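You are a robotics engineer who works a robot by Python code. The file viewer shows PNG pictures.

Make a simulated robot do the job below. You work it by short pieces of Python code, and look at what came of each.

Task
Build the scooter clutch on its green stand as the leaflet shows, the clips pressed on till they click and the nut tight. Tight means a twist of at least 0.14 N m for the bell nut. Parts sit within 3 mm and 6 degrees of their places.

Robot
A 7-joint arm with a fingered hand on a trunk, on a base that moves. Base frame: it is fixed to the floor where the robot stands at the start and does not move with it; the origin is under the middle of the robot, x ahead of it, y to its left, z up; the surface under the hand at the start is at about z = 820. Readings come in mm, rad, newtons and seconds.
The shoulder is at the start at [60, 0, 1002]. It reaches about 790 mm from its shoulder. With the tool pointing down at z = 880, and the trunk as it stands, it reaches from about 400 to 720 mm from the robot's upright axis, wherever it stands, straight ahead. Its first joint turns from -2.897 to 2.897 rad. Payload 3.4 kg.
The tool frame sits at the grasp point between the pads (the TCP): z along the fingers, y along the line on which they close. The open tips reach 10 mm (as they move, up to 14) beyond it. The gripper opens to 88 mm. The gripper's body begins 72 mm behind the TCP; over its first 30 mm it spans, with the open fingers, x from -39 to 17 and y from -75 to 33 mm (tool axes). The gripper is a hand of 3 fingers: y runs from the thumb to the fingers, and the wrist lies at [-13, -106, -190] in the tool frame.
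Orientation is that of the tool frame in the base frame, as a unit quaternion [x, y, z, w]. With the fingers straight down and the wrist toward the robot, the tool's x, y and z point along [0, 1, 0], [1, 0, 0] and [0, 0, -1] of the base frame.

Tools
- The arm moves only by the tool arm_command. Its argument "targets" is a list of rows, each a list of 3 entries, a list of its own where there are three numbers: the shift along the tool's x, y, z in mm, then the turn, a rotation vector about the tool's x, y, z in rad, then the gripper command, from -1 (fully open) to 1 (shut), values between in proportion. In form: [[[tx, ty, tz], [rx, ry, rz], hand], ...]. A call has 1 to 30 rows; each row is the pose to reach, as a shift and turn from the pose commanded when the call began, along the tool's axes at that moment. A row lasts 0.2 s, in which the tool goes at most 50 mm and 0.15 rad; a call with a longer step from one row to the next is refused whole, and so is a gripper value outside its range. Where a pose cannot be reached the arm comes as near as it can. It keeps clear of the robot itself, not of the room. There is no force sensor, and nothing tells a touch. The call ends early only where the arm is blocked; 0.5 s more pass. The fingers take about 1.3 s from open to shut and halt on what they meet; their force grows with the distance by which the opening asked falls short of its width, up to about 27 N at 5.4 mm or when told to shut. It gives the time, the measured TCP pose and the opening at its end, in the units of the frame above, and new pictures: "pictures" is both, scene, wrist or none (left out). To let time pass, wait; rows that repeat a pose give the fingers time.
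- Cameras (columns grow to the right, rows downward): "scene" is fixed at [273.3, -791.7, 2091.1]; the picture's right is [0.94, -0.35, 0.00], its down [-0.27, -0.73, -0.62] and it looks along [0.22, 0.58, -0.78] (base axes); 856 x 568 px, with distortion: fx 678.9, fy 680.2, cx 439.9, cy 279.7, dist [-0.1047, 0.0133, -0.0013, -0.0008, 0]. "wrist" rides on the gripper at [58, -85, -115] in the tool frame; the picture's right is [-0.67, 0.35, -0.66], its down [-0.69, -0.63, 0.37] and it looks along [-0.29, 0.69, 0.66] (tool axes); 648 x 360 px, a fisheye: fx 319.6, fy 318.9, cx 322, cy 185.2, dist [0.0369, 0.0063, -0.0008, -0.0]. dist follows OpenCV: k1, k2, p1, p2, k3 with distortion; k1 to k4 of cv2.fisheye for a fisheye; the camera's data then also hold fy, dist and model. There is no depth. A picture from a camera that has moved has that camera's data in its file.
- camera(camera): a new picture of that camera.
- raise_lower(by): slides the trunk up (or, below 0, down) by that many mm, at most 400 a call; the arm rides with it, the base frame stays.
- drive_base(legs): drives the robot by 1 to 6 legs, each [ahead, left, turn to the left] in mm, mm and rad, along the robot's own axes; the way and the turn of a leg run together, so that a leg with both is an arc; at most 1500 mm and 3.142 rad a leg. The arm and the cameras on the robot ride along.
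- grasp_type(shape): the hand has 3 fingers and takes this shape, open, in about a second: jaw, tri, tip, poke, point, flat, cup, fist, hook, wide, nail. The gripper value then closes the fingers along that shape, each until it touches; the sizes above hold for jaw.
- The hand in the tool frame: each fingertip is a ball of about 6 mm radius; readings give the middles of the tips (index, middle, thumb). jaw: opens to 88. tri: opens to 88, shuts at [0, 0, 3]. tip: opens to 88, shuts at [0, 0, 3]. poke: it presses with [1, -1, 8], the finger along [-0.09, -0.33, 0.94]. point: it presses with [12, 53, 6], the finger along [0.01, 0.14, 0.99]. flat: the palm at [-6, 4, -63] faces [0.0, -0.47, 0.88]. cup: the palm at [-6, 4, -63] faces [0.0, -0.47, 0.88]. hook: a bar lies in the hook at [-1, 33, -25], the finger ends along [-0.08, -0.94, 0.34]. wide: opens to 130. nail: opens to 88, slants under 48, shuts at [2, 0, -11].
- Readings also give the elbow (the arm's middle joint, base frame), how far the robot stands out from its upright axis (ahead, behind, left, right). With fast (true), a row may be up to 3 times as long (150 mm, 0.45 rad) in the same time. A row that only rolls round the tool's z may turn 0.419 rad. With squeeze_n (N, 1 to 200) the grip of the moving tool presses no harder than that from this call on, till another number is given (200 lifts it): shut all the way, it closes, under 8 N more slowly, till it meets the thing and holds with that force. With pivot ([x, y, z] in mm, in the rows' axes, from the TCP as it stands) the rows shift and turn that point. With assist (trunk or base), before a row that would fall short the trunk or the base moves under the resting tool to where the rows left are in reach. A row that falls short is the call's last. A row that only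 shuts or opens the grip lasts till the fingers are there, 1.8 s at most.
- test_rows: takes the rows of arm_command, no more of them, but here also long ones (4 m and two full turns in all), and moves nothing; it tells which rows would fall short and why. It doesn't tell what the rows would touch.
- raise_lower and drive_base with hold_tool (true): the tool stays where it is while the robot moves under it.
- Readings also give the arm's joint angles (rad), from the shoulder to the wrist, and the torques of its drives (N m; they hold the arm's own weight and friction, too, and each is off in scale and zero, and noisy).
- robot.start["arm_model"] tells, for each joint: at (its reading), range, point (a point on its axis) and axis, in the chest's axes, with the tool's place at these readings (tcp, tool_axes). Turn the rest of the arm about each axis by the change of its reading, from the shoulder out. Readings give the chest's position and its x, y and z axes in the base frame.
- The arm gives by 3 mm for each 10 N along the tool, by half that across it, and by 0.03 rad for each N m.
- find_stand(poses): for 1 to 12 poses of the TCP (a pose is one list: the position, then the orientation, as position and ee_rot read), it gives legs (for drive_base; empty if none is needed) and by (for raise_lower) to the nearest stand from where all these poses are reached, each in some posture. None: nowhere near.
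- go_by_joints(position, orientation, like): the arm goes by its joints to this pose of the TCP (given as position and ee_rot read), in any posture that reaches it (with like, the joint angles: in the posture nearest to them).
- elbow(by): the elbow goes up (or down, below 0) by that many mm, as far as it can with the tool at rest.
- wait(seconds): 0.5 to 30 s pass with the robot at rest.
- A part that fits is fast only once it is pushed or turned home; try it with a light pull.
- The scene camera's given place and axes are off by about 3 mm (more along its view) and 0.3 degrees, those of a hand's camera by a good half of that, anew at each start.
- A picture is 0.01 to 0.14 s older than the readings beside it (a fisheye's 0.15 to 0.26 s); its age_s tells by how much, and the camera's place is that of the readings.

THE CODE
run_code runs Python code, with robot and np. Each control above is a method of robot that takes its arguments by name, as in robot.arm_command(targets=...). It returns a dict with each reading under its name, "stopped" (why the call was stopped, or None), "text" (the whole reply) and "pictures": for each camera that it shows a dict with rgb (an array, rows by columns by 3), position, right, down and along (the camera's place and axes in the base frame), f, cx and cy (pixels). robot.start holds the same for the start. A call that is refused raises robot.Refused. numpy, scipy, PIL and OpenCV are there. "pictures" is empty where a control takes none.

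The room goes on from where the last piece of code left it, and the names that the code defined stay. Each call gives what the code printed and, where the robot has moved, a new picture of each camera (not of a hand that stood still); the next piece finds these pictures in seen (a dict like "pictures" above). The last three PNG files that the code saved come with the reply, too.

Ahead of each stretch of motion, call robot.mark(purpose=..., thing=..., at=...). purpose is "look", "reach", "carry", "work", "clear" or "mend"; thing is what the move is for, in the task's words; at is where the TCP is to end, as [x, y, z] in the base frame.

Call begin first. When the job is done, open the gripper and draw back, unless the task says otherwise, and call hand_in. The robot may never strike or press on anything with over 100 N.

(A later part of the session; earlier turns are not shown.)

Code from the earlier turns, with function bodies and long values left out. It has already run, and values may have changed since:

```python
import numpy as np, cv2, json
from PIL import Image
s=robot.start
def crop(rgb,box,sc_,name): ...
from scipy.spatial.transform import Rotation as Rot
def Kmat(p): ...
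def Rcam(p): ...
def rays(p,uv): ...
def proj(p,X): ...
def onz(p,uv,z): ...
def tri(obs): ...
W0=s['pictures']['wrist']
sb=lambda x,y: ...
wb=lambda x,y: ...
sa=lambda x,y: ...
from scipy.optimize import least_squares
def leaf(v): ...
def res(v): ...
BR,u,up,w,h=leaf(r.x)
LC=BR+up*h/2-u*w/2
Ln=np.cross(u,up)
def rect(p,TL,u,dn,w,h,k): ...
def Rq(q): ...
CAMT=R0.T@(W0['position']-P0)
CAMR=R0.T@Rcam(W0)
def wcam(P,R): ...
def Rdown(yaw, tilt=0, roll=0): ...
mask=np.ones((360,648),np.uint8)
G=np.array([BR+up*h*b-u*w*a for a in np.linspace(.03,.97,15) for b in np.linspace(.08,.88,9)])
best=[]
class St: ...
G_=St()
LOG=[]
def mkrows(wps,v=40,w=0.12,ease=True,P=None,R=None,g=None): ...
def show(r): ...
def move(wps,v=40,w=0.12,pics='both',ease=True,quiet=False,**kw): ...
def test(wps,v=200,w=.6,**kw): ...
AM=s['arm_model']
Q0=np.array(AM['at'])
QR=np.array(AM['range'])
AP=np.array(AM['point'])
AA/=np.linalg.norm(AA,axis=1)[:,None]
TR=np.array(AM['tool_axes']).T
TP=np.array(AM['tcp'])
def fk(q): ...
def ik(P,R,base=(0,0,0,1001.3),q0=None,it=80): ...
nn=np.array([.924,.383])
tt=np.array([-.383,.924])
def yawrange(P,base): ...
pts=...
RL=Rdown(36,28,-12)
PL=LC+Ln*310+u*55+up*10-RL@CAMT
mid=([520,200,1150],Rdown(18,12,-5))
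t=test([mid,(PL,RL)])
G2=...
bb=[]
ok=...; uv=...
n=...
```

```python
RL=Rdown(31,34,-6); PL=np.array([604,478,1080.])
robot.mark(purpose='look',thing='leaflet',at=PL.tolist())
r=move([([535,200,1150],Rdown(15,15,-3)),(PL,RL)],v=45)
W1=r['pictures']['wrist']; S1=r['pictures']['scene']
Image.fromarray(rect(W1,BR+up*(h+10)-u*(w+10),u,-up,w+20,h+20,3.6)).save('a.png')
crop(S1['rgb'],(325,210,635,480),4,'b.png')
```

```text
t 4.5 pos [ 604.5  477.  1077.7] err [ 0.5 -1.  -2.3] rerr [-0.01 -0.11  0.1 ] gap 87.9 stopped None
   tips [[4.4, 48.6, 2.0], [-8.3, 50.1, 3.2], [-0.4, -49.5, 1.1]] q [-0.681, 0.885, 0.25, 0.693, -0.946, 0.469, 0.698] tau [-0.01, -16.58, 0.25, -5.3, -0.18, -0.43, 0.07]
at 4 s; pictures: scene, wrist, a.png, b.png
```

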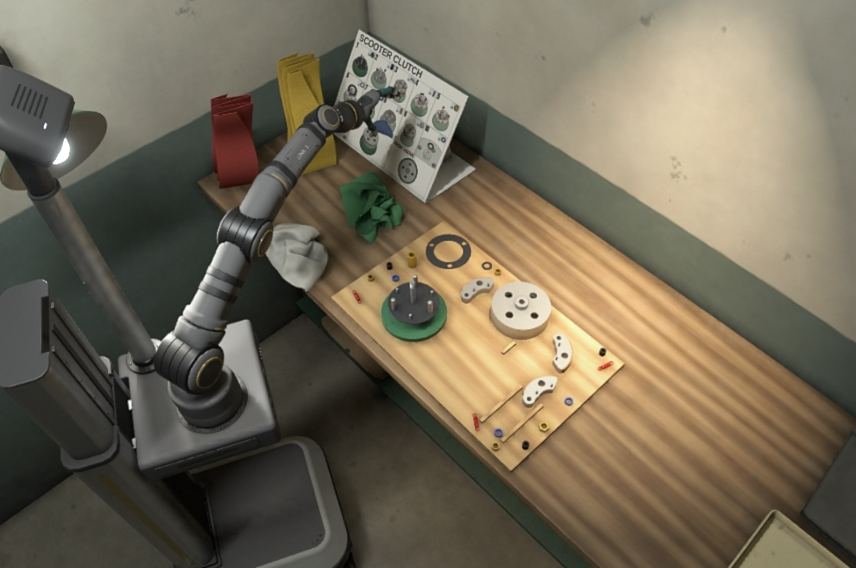

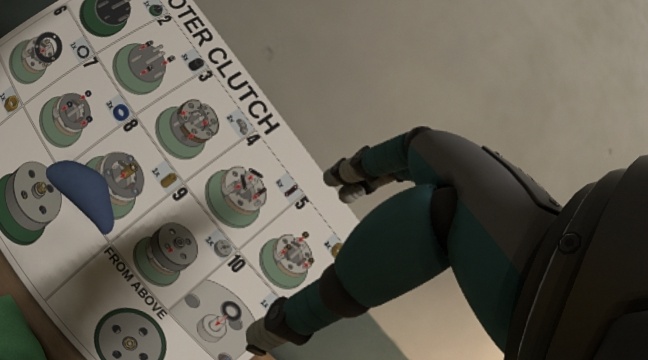

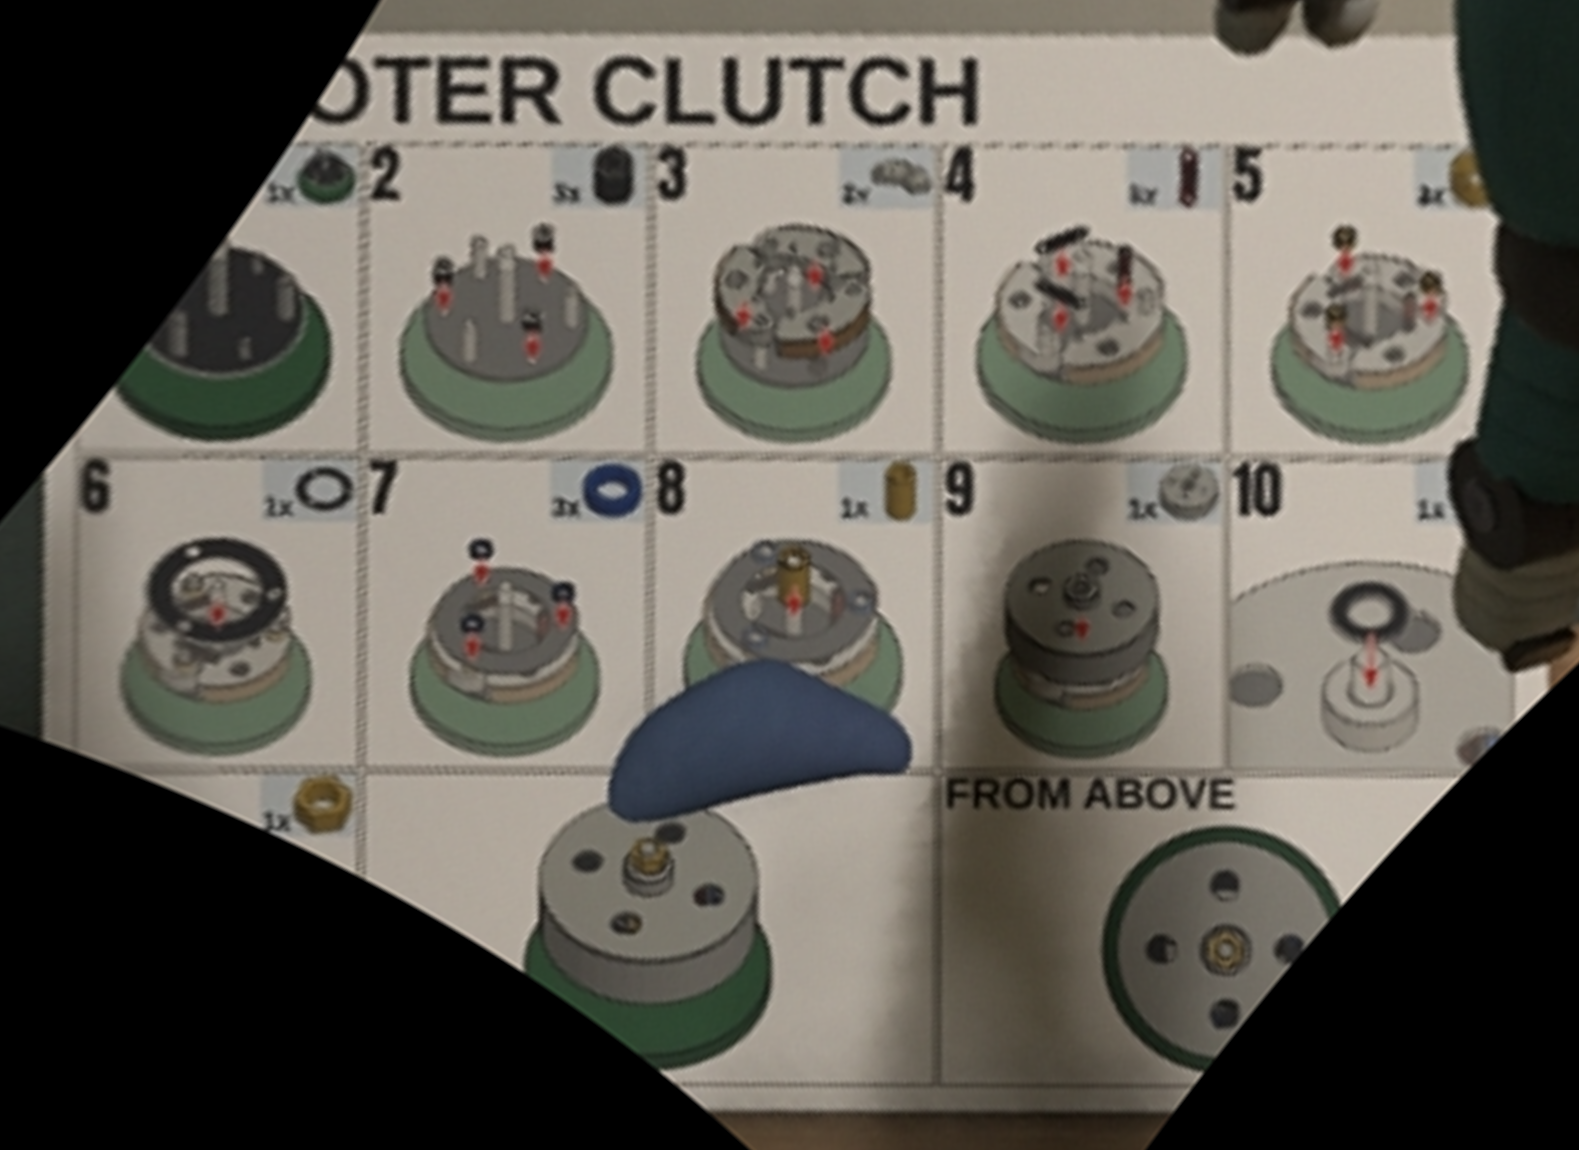

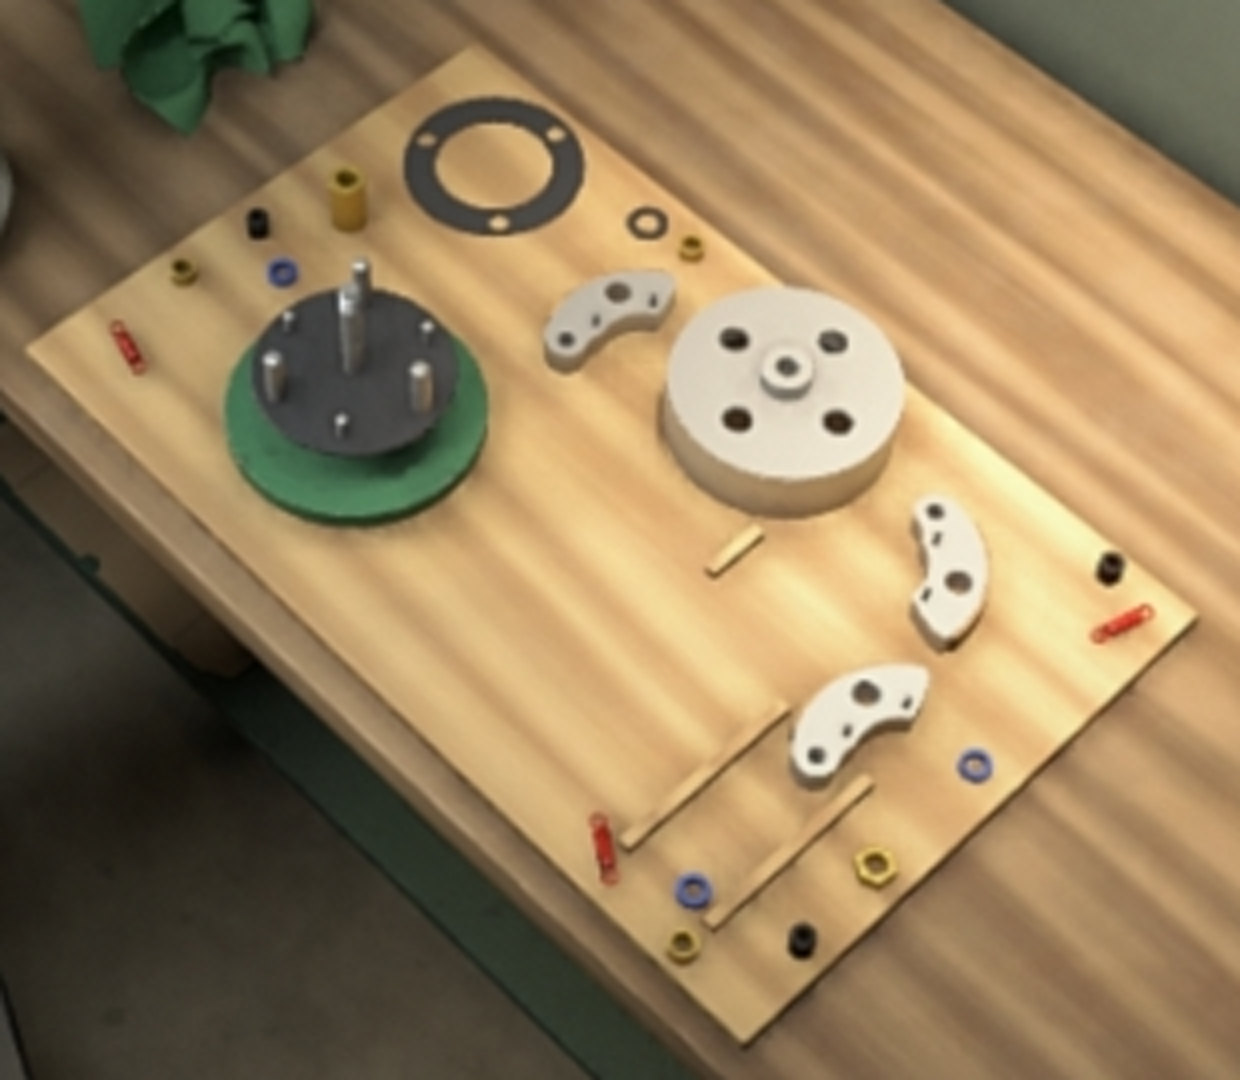

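```python
TL=BR+up*(h+10)-u*(w+10)
def enh(im,g=1.35): return np.clip(im.astype(float)*g,0,255).astype(np.uint8)
Image.fromarray(enh(rect(W1,TL+u*180-up*40,u,-up,240,88,7))).save('a.png')
Image.fromarray(enh(rect(W1,TL+u*20-up*126,u,-up,240,88,7))).save('b.png')
Image.fromarray(rect(W0,np.array([900,300,851.]),np.array([0,-1.,0]),np.array([-1.,0,0]),600,500,2.5)).save('c.png')
```

```text
at 4 s; pictures: a.png, b.png, c.png
```

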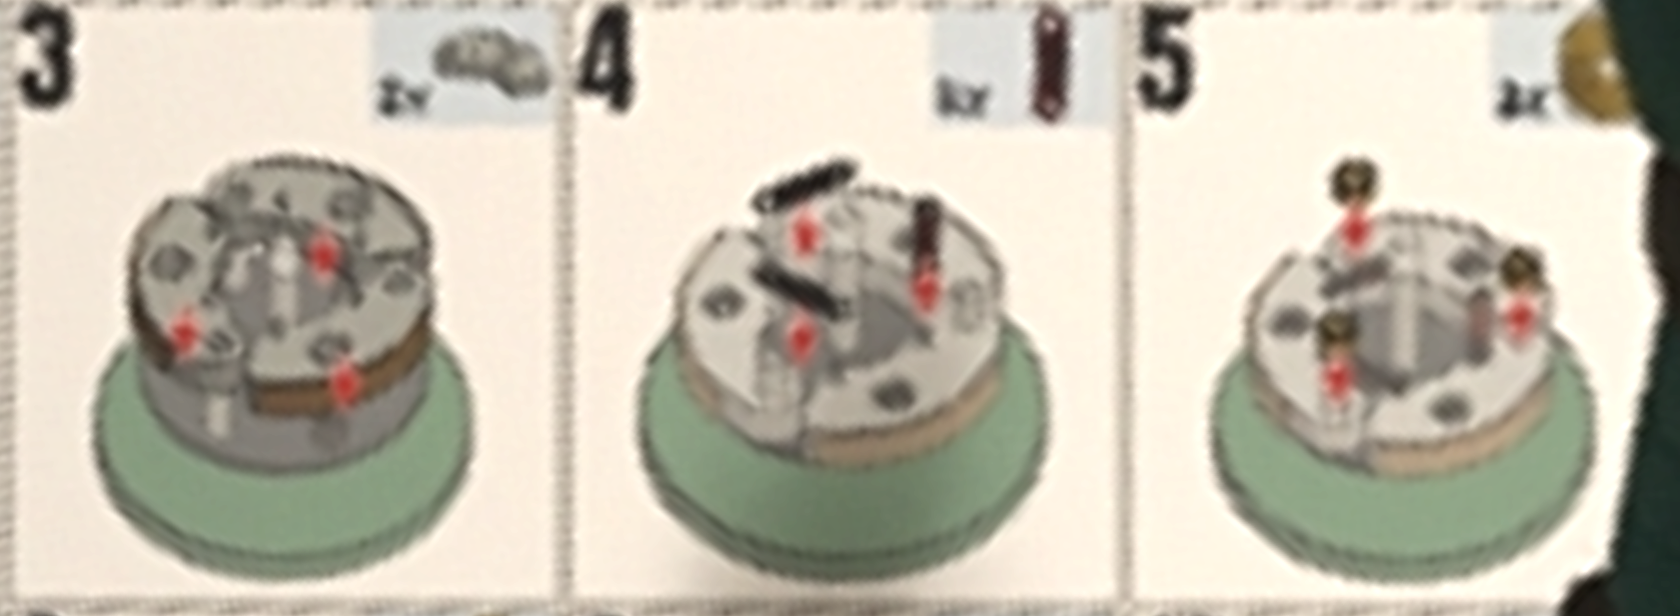

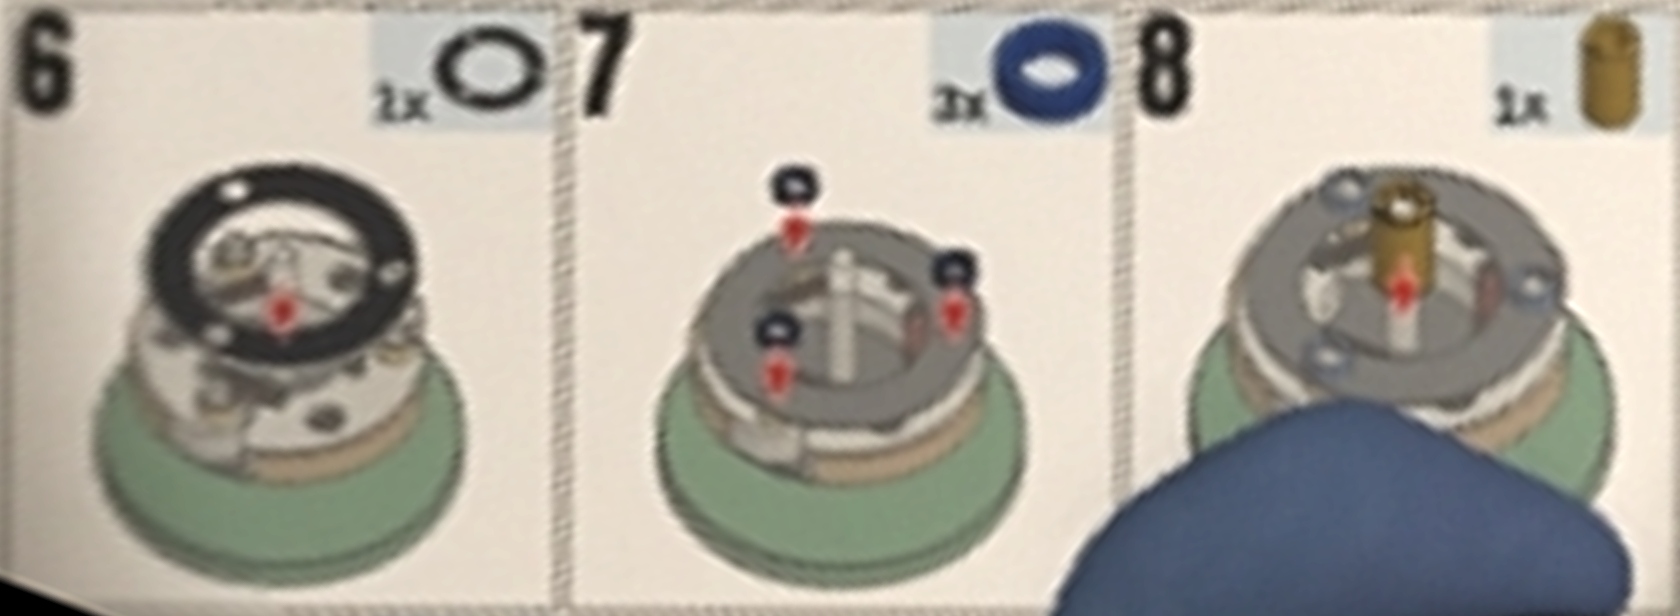

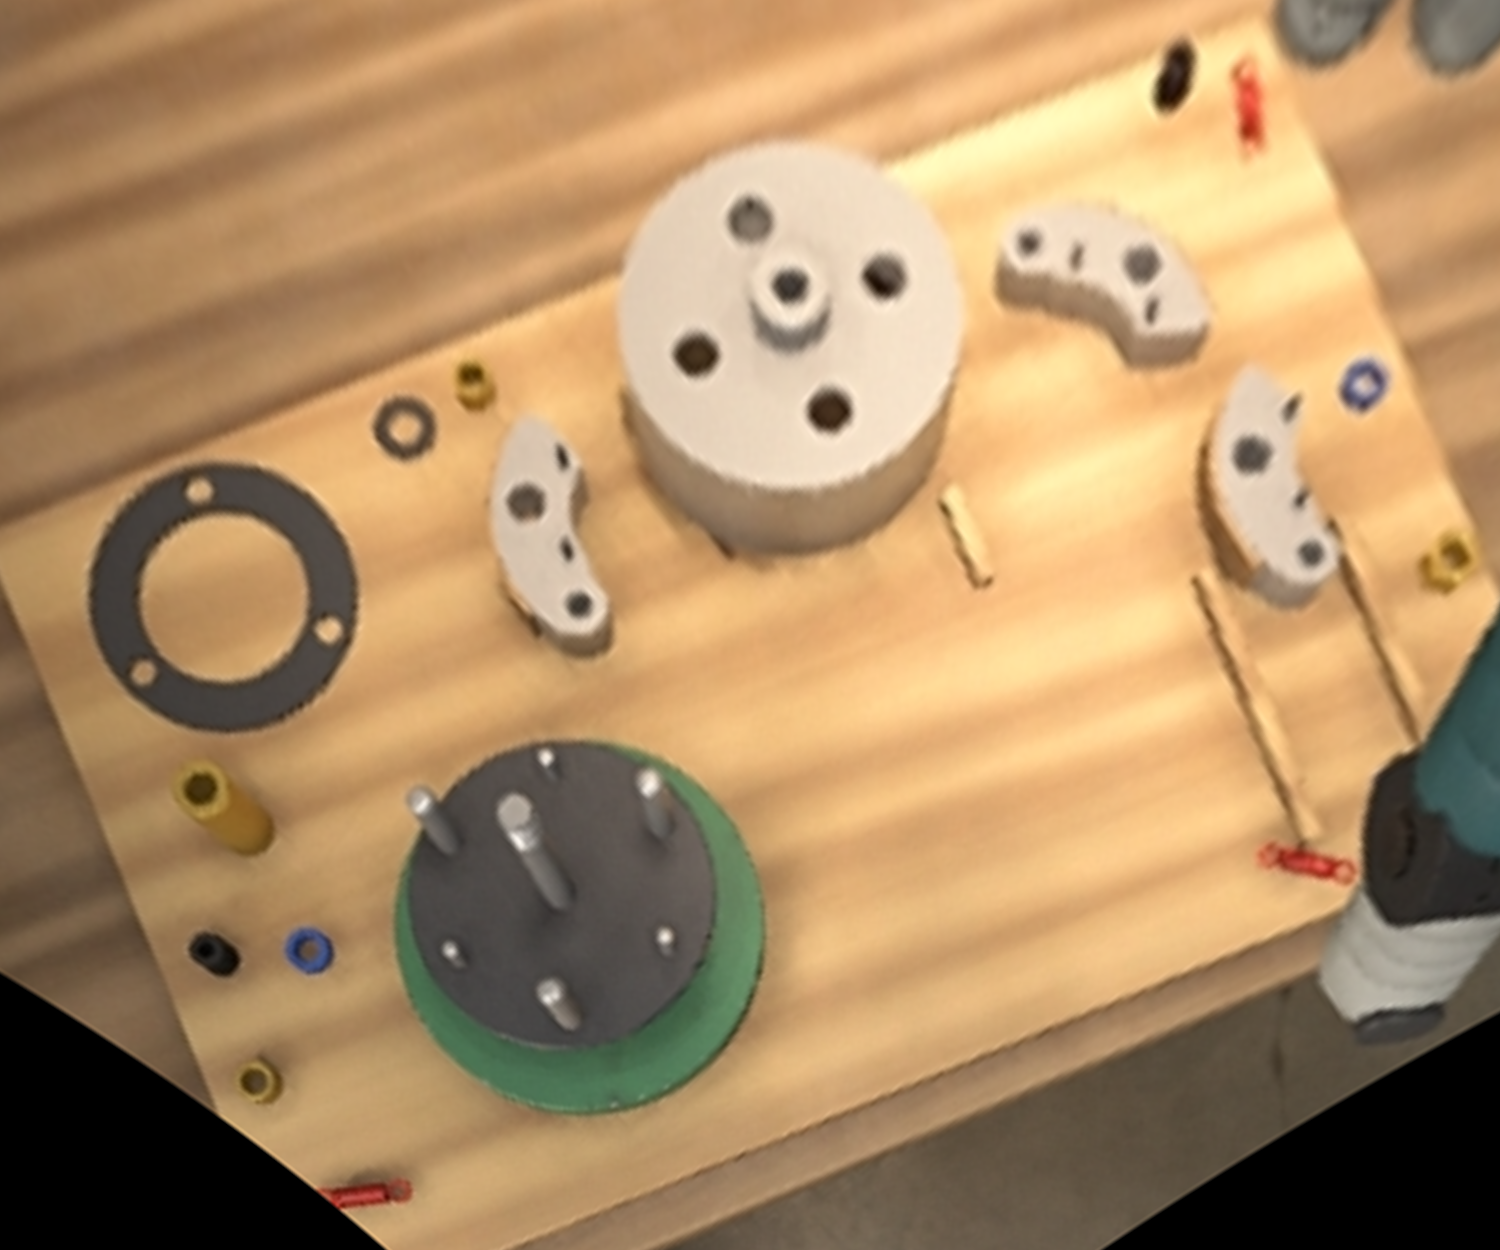

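```python
import time
R1=Rq(r['ee_rot']); print(R1.T@(W1['position']-np.array(r['position'])), Rot.from_matrix(CAMR.T@R1.T@Rcam(W1)).as_rotvec(degrees=True))
print({k:v for k,v in r.items() if k not in('pictures','text','arm_model')})
def reach(P,yaw,base):
    az=np.degrees(np.arctan2(P[1]-base[1],P[0]-base[0]))
    if yaw is None: yaw=az
    q,e=ik(P,Rdown(az),base)
    n=int(abs(yaw-az)//20)+1
    for a in np.linspace(az,yaw,n+1)[1:]:
        q,e=ik(P,Rdown(a),base,q)
    return q,e
jobs={'d1':((520,222,845),[None]),'d2':((630,-312,845),[None]),'d3':((877,-172,845),[None]),
'sh1':((680,80,845),[102.6,-77.4]),'sh2':((800,-140,845),[-25]),'sh3':((700,-210,845),[106.5,-73.5]),
'sp1':((420,161,840),[5]),'sp2':((559,-228,840),[-12]),'sp3':((871,-205,840),[95,-85]),
'b3':((578,-290,842),[None]),'b2':((752,115,842),[None]),'ring':((668,216,840),[None]),'c3':((592,-267,840),[None])}
for n_,t_ in ((60,-200),(90,-200),(90,-260),(90,-330),(90,-400),(90,-470)):
  for hz in (1001,):
    b=n_*nn+t_*tt; base=(b[0],b[1],.39,hz)
    print(n_,t_,hz,{k:[(round(e),round(q[3],1)) for q,e in [reach(np.array(P,float),y,base) for y in ys]] for k,(P,ys) in jobs.items()}.__repr__().replace('np.float64',''))
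```

```text
[  57.58  -85.31 -115.28] [-0.   -0.07  0.07]
{'stopped': None, 'clock': 4.5, 'position': [604.5, 477.0, 1077.7], 'ee_rot': [0.456, 0.839, 0.23, 0.188], 'finger_gap': 87.9, 'shape': 'jaw', 'fingertips': [[4.4, 48.6, 2.0], [-8.3, 50.1, 3.2], [-0.4, -49.5, 1.1]], 'joint angles': [-0.681, 0.885, 0.25, 0.693, -0.946, 0.469, 0.698], 'joint torques': [-0.01, -16.58, 0.25, -5.3, -0.18, -0.43, 0.07], 'elbow': [225.6, 145.0, 1141.3], "joints allow a turn about the tool's z of": [0.349, -0.349], 'trunk travel left (down, up)': [-475.0, 115.0], 'robot x, y, heading': [3.1, 1.5, -0.001], 'stands out': [654.0, 245.0, 515.0, 237.0], 'chest position': [-0.2, 0.2, 1002.2], 'chest axes': [[1.0, 0.0, 0.0001], [0.0, 1.0, -0.0013], [-0.0001, 0.0013, 1.0]]}
60 -200 1001 {'d1': [(0, (1.9))], 'd2': [(0, (2.0))], 'd3': [(12, (0.2))], 'sh1': [(0, (0.9)), (0, (0.7))], 'sh2': [(0, (1.2))], 'sh3': [(6, (0.2)), (0, (1.5))], 'sp1': [(0, (2.3))], 'sp2': [(0, (2.4))], 'sp3': [(171, (0.2)), (99, (0.2))], 'b3': [(0, (2.2))], 'b2': [(0, (1.2))], 'ring': [(0, (1.3))], 'c3': [(0, (2.2))]}
90 -200 1001 {'d1': [(0, (2.0))], 'd2': [(0, (2.1))], 'd3': [(0, (0.7))], 'sh1': [(0, (1.2)), (0, (1.0))], 'sh2': [(0, (1.4))], 'sh3': [(0, (0.7)), (0, (1.6))], 'sp1': [(0, (2.4))], 'sp2': [(0, (2.5))], 'sp3': [(144, (0.2)), (67, (0.2))], 'b3': [(0, (2.3))], 'b2': [(0, (1.4))], 'ring': [(0, (1.5))], 'c3': [(0, (2.3))]}
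90 -260 1001 {'d1': [(0, (1.9))], 'd2': [(0, (2.3))], 'd3': [(0, (1.0))], 'sh1': [(0, (1.2)), (0, (0.9))], 'sh2': [(0, (1.5))], 'sh3': [(0, (1.1)), (0, (1.7))], 'sp1': [(0, (2.2))], 'sp2': [(31, (2.5))], 'sp3': [(104, (0.2)), (47, (0.2))], 'b3': [(0, (2.5))], 'b2': [(0, (1.4))], 'ring': [(0, (1.4))], 'c3': [(0, (2.5))]}
90 -330 1001 {'d1': [(0, (1.7))], 'd2': [(0, (2.4))], 'd3': [(0, (1.2))], 'sh1': [(0, (1.2)), (0, (0.4))], 'sh2': [(0, (1.6))], 'sh3': [(0, (1.4)), (0, (1.8))], 'sp1': [(0, (1.9))], 'sp2': [(62, (2.5))], 'sp3': [(63, (0.2)), (31, (0.2))], 'b3': [(36, (2.5))], 'b2': [(0, (1.3))], 'ring': [(0, (1.2))], 'c3': [(24, (2.5))]}
90 -400 1001 {'d1': [(0, (1.4))], 'd2': [(11, (2.5))], 'd3': [(0, (1.3))], 'sh1': [(0, (1.2)), (36, (0.2))], 'sh2': [(0, (1.6))], 'sh3': [(0, (1.6)), (0, (1.8))], 'sp1': [(0, (1.6))], 'sp2': [(65, (2.5))], 'sp3': [(29, (0.2)), (24, (0.2))], 'b3': [(70, (2.5))], 'b2': [(0, (1.1))], 'ring': [(0, (0.9))], 'c3': [(52, (2.5))]}
90 -470 1001 {'d1': [(0, (1.1))], 'd2': [(35, (2.5))], 'd3': [(0, (1.3))], 'sh1': [(0, (1.0)), (82, (0.2))], 'sh2': [(0, (1.5))], 'sh3': [(0, (1.7)), (0, (1.7))], 'sp1': [(0, (1.1))], 'sp2': [(41, (2.5))], 'sp3': [(4, (0.2)), (26, (0.2))], 'b3': [(86, (2.5))], 'b2': [(0, (0.8))], 'ring': [(9, (0.2))], 'c3': [(63, (2.5))]}
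at 4 s; pictures: none, as the robot has not moved
```

```python
def sync(r):
    G_.P=np.array(r['position']);G_.R=Rq(r['ee_rot']);G_.last=r;LOG.append(r)
def legto(x,y,hd):
    bx,by,bh=G_.last['robot x, y, heading']; th=hd-bh
    d=Rot.from_euler('z',-bh-th/2).apply([x-bx,y-by,0])[:2]/np.sinc(th/2/np.pi)
    return [float(d[0]),float(d[1]),float(th)]
b=85*nn-225*tt; leg=legto(b[0],b[1],.39); print(b,leg)
robot.mark(purpose='reach',thing='first damper',at=[541,497,1078])
r=robot.drive_base(legs=[leg]); sync(r); print(r['text'])
```

```text
[ 164.72 -175.34] [125.18366785245331, -206.05687013517033, 0.391]
clock: 6.5
position: [534.8, 498.0, 1077.4]
ee_rot: [0.28, 0.912, 0.263, 0.139]
finger_gap: 87.9
shape: jaw
fingertips: [[4.4, 48.6, 2.0], [-8.3, 50.1, 3.2], [-0.4, -49.5, 1.1]]
joint angles: [-0.681, 0.887, 0.251, 0.688, -0.944, 0.471, 0.693]
joint torques: [-0.29, -16.38, 0.78, -5.23, -0.14, -0.42, 0.02]
elbow: [318.2, 47.0, 1142.4]
trunk travel left (down, up): [-475.0, 115.0]
robot x, y, heading: [164.6, -175.8, 0.397]
stands out: [654.0, 257.0, 515.0, 270.0]
chest position: [163.9, -176.2, 1001.8]
chest axes: [[0.9208, 0.3901, 0.0], [-0.3901, 0.9208, -0.0011], [-0.0005, 0.001, 1.0]]
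at 6 s; pictures: scene, wrist
```

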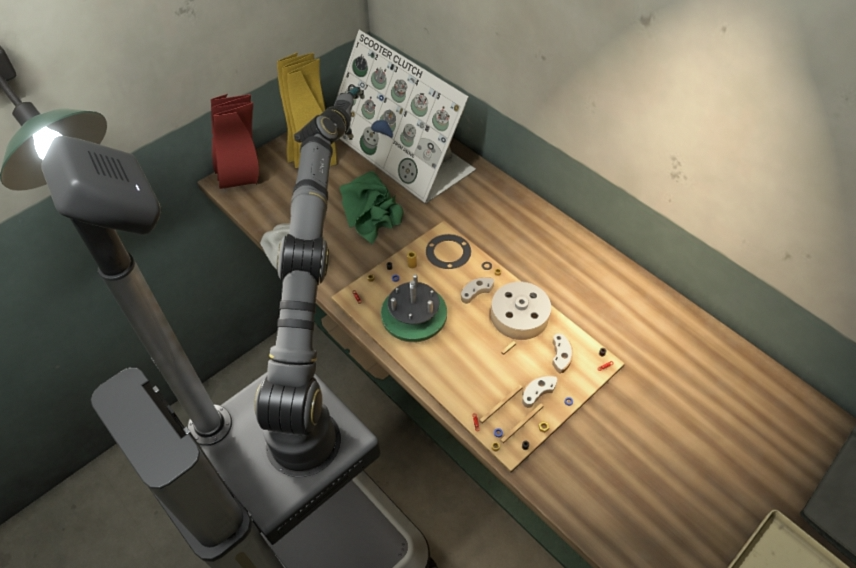

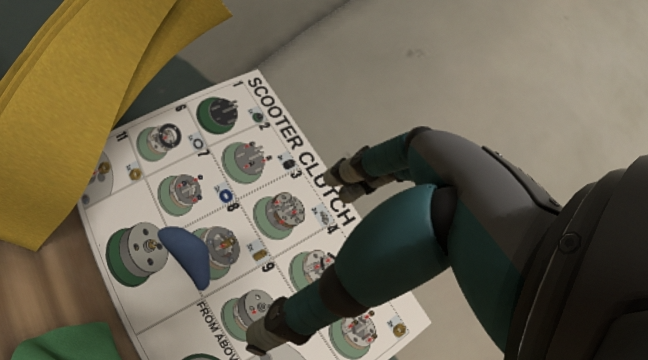

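```python
def gg(mm): return float(np.clip(1-2*mm/88,-1,1))
def base(): 
    b=G_.last['robot x, y, heading']; return (G_.last['chest position'][0],G_.last['chest position'][1],b[2],G_.last['chest position'][2])
robot.mark(purpose='reach',thing='first damper',at=[520,222,848])
r=move([([520,330,1050],Rdown(44,14,-2),gg(70)),([490,185,975],Rdown(35),gg(44))],v=45)
W2=r['pictures']['wrist']
R1=Rq(r['ee_rot']); print(R1.T@(W2['position']-np.array(r['position'])), Rot.from_matrix(CAMR.T@R1.T@Rcam(W2)).as_rotvec(degrees=True))
crop(W2['rgb'],(0,0,648,360),2.5,'a.png')
```

```text
t 9.3 pos [492.6 185.2 974.5] err [ 2.6  0.2 -0.5] rerr [-0.05 -0.1  -0.03] gap 43.1 stopped None
   tips [[5.3, 26.8, 3.5], [-9.2, 28.2, 3.4], [0.5, -27.8, 3.0]] q [-0.276, -0.005, 0.265, 2.0, -0.375, 0.559, 0.592] tau [-0.45, -6.94, -0.36, -5.18, -0.08, -0.31, 0.0]
[  56.92  -85.75 -116.38] [-0.11 -0.12  0.06]
at 9 s; pictures: scene, wrist, a.png
```

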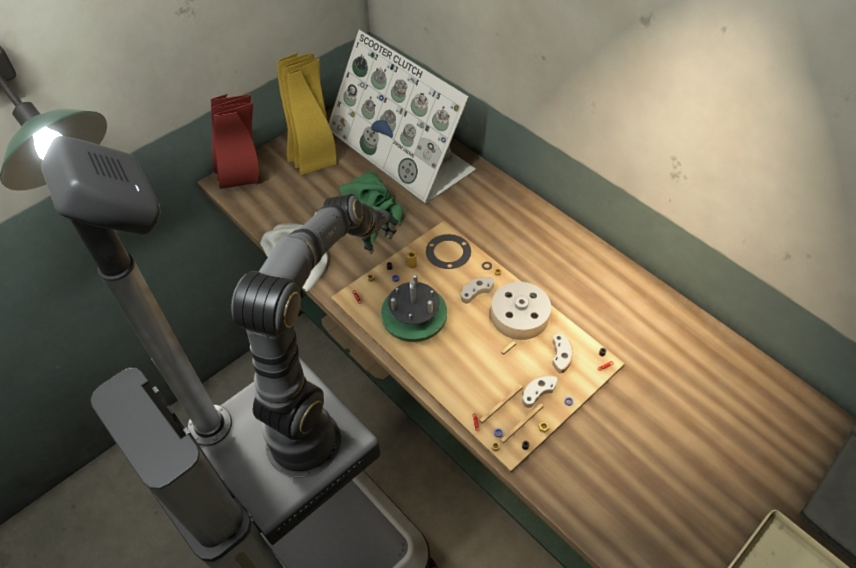

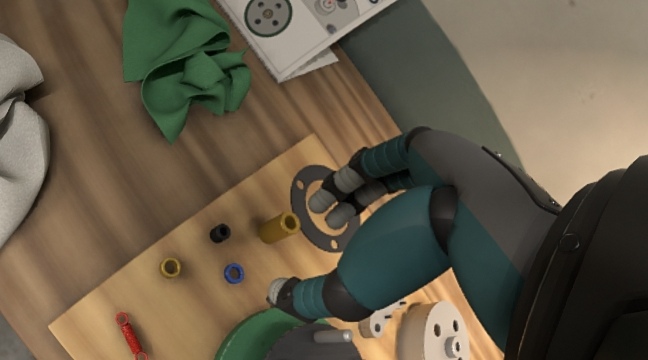

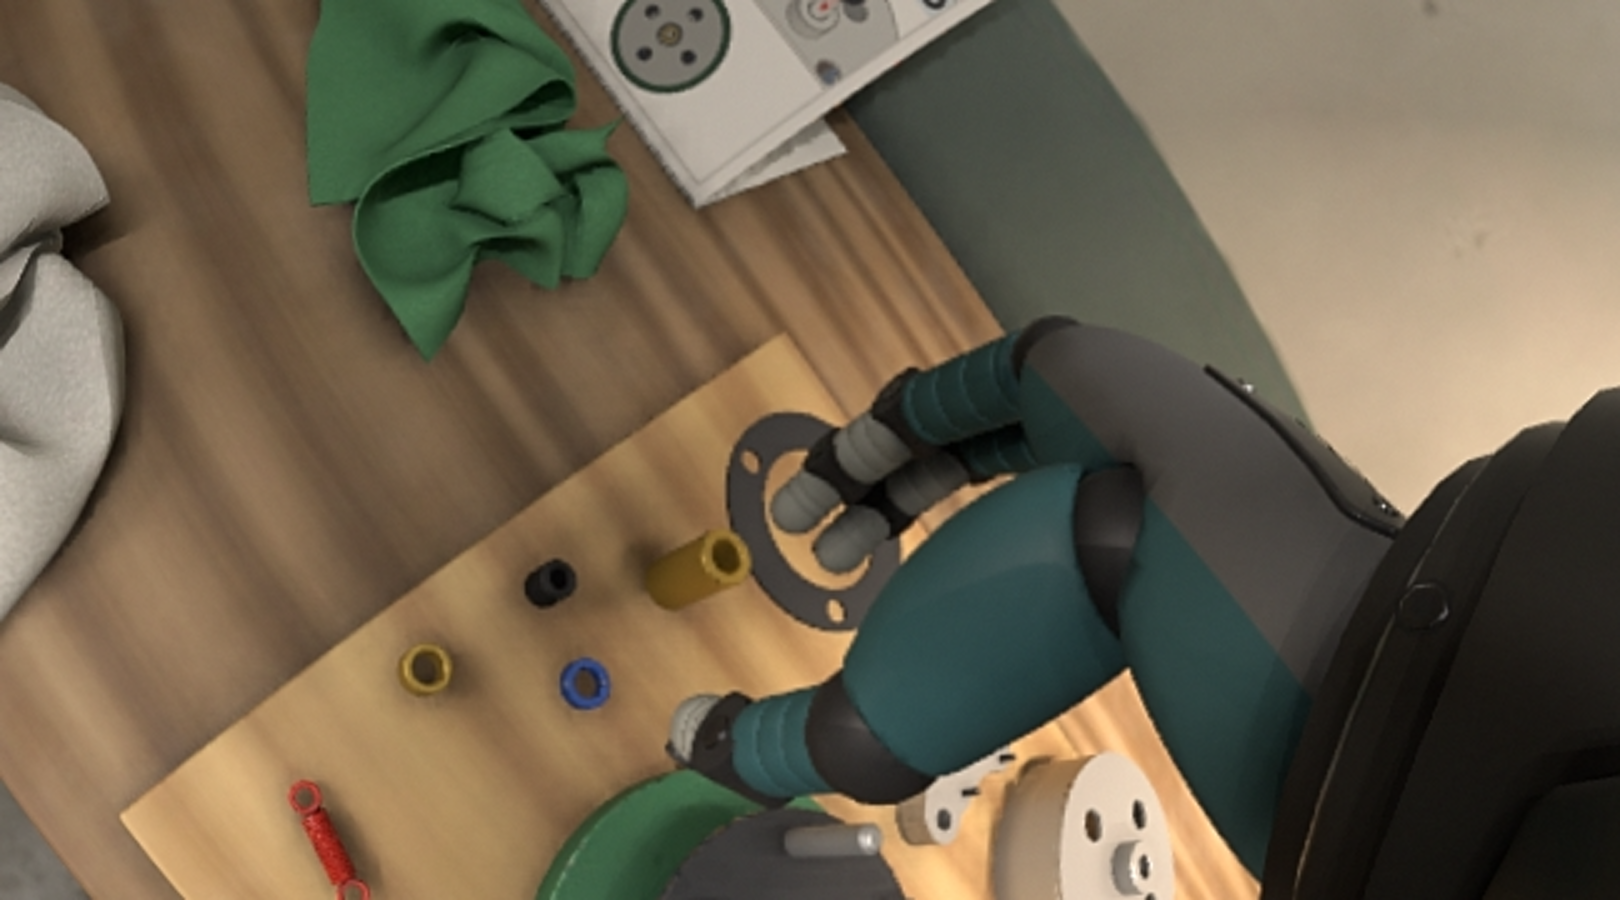

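```python
from scipy.ndimage import map_coordinates, gaussian_filter
def view(p,X,half=25,k=10,gain=1.0,gamma=1.0):
    """upright virtual view centred on X; returns image and mapping to real px"""
    X=np.array(X,float); a=X-p['position']; D=np.linalg.norm(a); a/=D
    rt=np.cross(a,[0,0,1.]); rt/=np.linalg.norm(rt); dn=np.cross(a,rt)
    n=int(2*half*k); g=(np.arange(n)+.5)/k-half
    xs,ys=np.meshgrid(g,g); uv=proj(p,(X+xs[...,None]*rt+ys[...,None]*dn).reshape(-1,3)).reshape(n,n,2).astype(np.float32)
    im=cv2.remap(np.ascontiguousarray(p['rgb']),uv[...,0],uv[...,1],cv2.INTER_CUBIC)
    im=(np.clip((im/255.*gain),0,1)**gamma*255).astype(np.uint8)
    def tov(P):
        d=np.array(P,float).reshape(-1,3)-p['position']; d=d*(D/(d@a))[:,None]
        return np.c_[(d@rt+half)*k-.5,(d@dn+half)*k-.5]
    def topx(x,y): return proj(p,X+((x+.5)/k-half)*rt+((y+.5)/k-half)*dn)[0]
    return im,tov,topx
def circ(c,r,a0=0,a1=360,n=48):
    a=np.radians(np.linspace(a0,a1,n,endpoint=(a1-a0)<360)); return np.array(c,float)+r*np.c_[np.cos(a),np.sin(a),0*a]
def cylcont(p,x,y,z0,z1,r,ri=None,parts='tsbh',n=16):
    az=np.degrees(np.arctan2(p['position'][1]-y,p['position'][0]-x)); out=[]
    if 't' in parts: out.append(circ((x,y,z1),r,az+90,az+270,n))
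    if 'f' in parts: out.append(circ((x,y,z1),r,az-90,az+90,n))
    if 'b' in parts: out.append(circ((x,y,z0),r,az-90,az+90,n))
    for sg,ch in((1,'r'),(-1,'l')):
        if 's' in parts or ch in parts:
            a=np.radians(az+sg*90); out.append(np.array([[x+r*np.cos(a),y+r*np.sin(a),z] for z in np.linspace(z0,z1,max(3,n//2))]))
    if 'h' in parts and ri: out.append(circ((x,y,z1),ri,0,359,2*n))
    if 'n' in parts and ri: out.append(circ((x,y,z1),ri,az-90,az+90,n))
    return out
def draw(im,tov,conts,col=(0,255,0)):
    for c in conts:
        for q in tov(c): cv2.circle(im,(int(round(q[0])),int(round(q[1]))),1,col,-1)
    return im
def tile(ims,name,cols=3):
    h=max(i.shape[0] for i in ims);w_=max(i.shape[1] for i in ims);rows=(len(ims)+cols-1)//cols; cols=min(cols,len(ims))
    o=np.zeros((rows*h,cols*w_,3),np.uint8)
    for j,i in enumerate(ims): o[j//cols*h:j//cols*h+i.shape[0],j%cols*w_:j%cols*w_+i.shape[1]]=i
    Image.fromarray(o).save(name)
def edges(p,conts,rng):
    if '_f' not in p: p['_f']=gaussian_filter(np.sqrt(p['rgb'].astype(float)/255)*0+p['rgb'].astype(float),(.5,.5,0))
    F=p['_f']; E=[];N=[];Wt=[]; ts=np.arange(-rng-.5,rng+.51,.125)
    for c in conts:
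        uv=proj(p,c); t=np.gradient(uv,axis=0); t/=np.linalg.norm(t,axis=1)[:,None]+1e-9; nrm=np.c_[-t[:,1],t[:,0]]
        Sx=uv[:,None,:]+ts[None,:,None]*nrm[:,None,:]
        pr=np.stack([map_coordinates(F[...,ch],[Sx[...,1],Sx[...,0]],order=1,mode='nearest') for ch in range(3)],-1)
        gr=np.linalg.norm(pr[:,8:]-pr[:,:-8],axis=2); tm=ts[4:-4]
        gw=gr*np.exp(-.5*(tm/rng)**2*.7); j=gw.argmax(1); m=gr[np.arange(len(j)),j]
        ww=np.maximum(gr-.7*m[:,None],0)*(abs(tm[None]-tm[j][:,None])<1.1); o=(ww*tm).sum(1)/(ww.sum(1)+1e-9)
        ins=(uv[:,0]>2)&(uv[:,0]<F.shape[1]-3)&(uv[:,1]>2)&(uv[:,1]<F.shape[0]-3)
        E.append(uv+o[:,None]*nrm);N.append(nrm);Wt.append(np.clip((m-4)/20,0,1)*ins)
    return np.vstack(E),np.vstack(N),np.concatenate(Wt)
def fit(model,v0,ps,rngs=(3,2,1.5,1.2),prior=None):
    v=np.array(v0,float)
    for rng in rngs:
        Es=[edges(p,model(p,v),rng) for p in ps]
        def f(v):
            r_=[((proj(p,np.vstack(model(p,v)))-E)*N).sum(1)*Wt for p,(E,N,Wt) in zip(ps,Es)]
            return np.concatenate(r_+[(v-v0)*(0.01 if prior is None else np.array(prior))])
        o=least_squares(f,v,loss='soft_l1',f_scale=.3); v=o.x
    return v,float(np.median(abs(o.fun)))
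def showfit(model,v,ps,X,half=20,k=10,gain=1.0,gamma=.8):
    ims=[]
    for p in ps:
        im,tov,_=view(p,X,half,k,gain,gamma); ims.append(draw(im,tov,model(p,v)))
    return ims
ims=[]
for X in ((520,222,845),(522,180,840),(470,202,842)):
    ims+=[view(p,X,20,10,1,.7)[0] for p in (W2,W0,S1)]
tile(ims,'a.png')
```

```text
at 9 s; pictures: a.png
```

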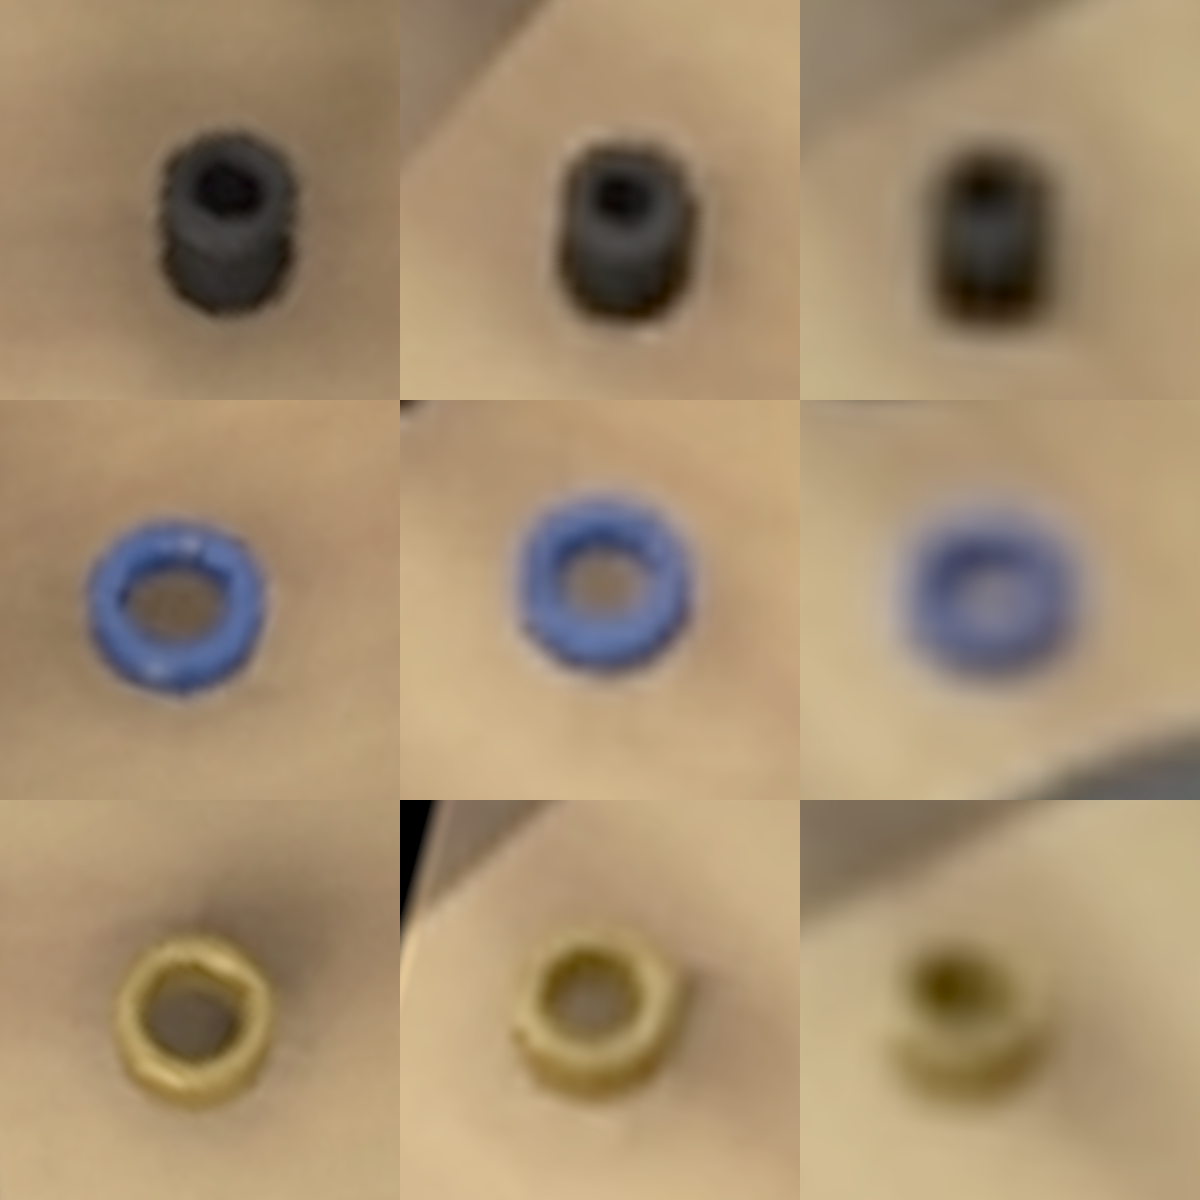

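```python
mcyl=lambda p,v: cylcont(p,v[0],v[1],v[2],v[2]+v[3],v[4],v[5])
ims=[]
for X,h_,r_,ri in (((520,219,837),14,6.7,3.4),((521,182,837),6,8.7,5.2),((468,202,837),9,8,5.5),((571,204,837),42,10,6.5)):
    for p in (W2,W0,S1):
        v,e=fit(mcyl,[*X,h_,r_,ri],[p],rngs=(4,3,2,1.5),prior=[0,0,50,.05,.05,.05]); print(v,e)
        ims+=showfit(mcyl,v,[p],(X[0],X[1],X[2]+h_/2),20,8)
tile(ims,'a.png',3)
def ball(p,c,r_,n=40):
    a=c-p['position'];a/=np.linalg.norm(a);e1=np.cross(a,[0,0,1.]);e1/=np.linalg.norm(e1);e2=np.cross(a,e1)
    t=np.linspace(0,2*np.pi,n); return c+r_*(np.cos(t)[:,None]*e1+np.sin(t)[:,None]*e2)
CAMT=np.array([57.6,-85.1,-115.2])
def toolcam(p): 
    q=wcam(np.zeros(3),np.eye(3)); q['rgb']=p['rgb']; return q
ims=[]
for rr in (s,LOG[-1]):
    q=toolcam(rr['pictures']['wrist']); im=cv2.resize(np.ascontiguousarray(q['rgb'][150:360,230:400]),None,fx=5,fy=5,interpolation=cv2.INTER_CUBIC)
    im=((im/255.)**.7*255).astype(np.uint8)
    draw(im,lambda P:(proj(q,P)-[230,150]+.5)*5-.5,[ball(q,np.array(t,float),6) for t in rr['fingertips']]); ims.append(im)
tile(ims,'b.png')
```

```text
[518.7  218.65 837.    13.46   6.87   6.97] 0.11044856475968269
[520.82 218.09 837.    12.07   7.     7.11] 0.13551697460070433
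[518.18 217.67 837.    13.88   6.12   6.15] 0.07367803575247955
[521.7  182.35 837.     4.07   8.89   5.35] 0.10296500857909822
[523.46 181.01 837.     2.86   8.82   9.43] 0.1415606387953351
[521.36 180.38 837.     2.34   8.68   9.3 ] 0.08577519680064598
[467.18 202.06 837.     9.32   5.21   5.35] 0.13119281878703654
[467.37 198.32 837.    14.54   5.2    5.13] 0.1061880631183694
[464.78 197.34 837.    13.81   5.03   4.4 ] 0.12208890996742641
[570.05 206.04 837.    42.31   8.29   8.21] 0.2277938070413395
[570.38 203.71 837.    44.81   6.39   6.06] 0.14649550604498482
[570.13 203.88 837.    42.18   6.96   5.67] 0.2511062430668515
at 9 s; pictures: a.png, b.png
```

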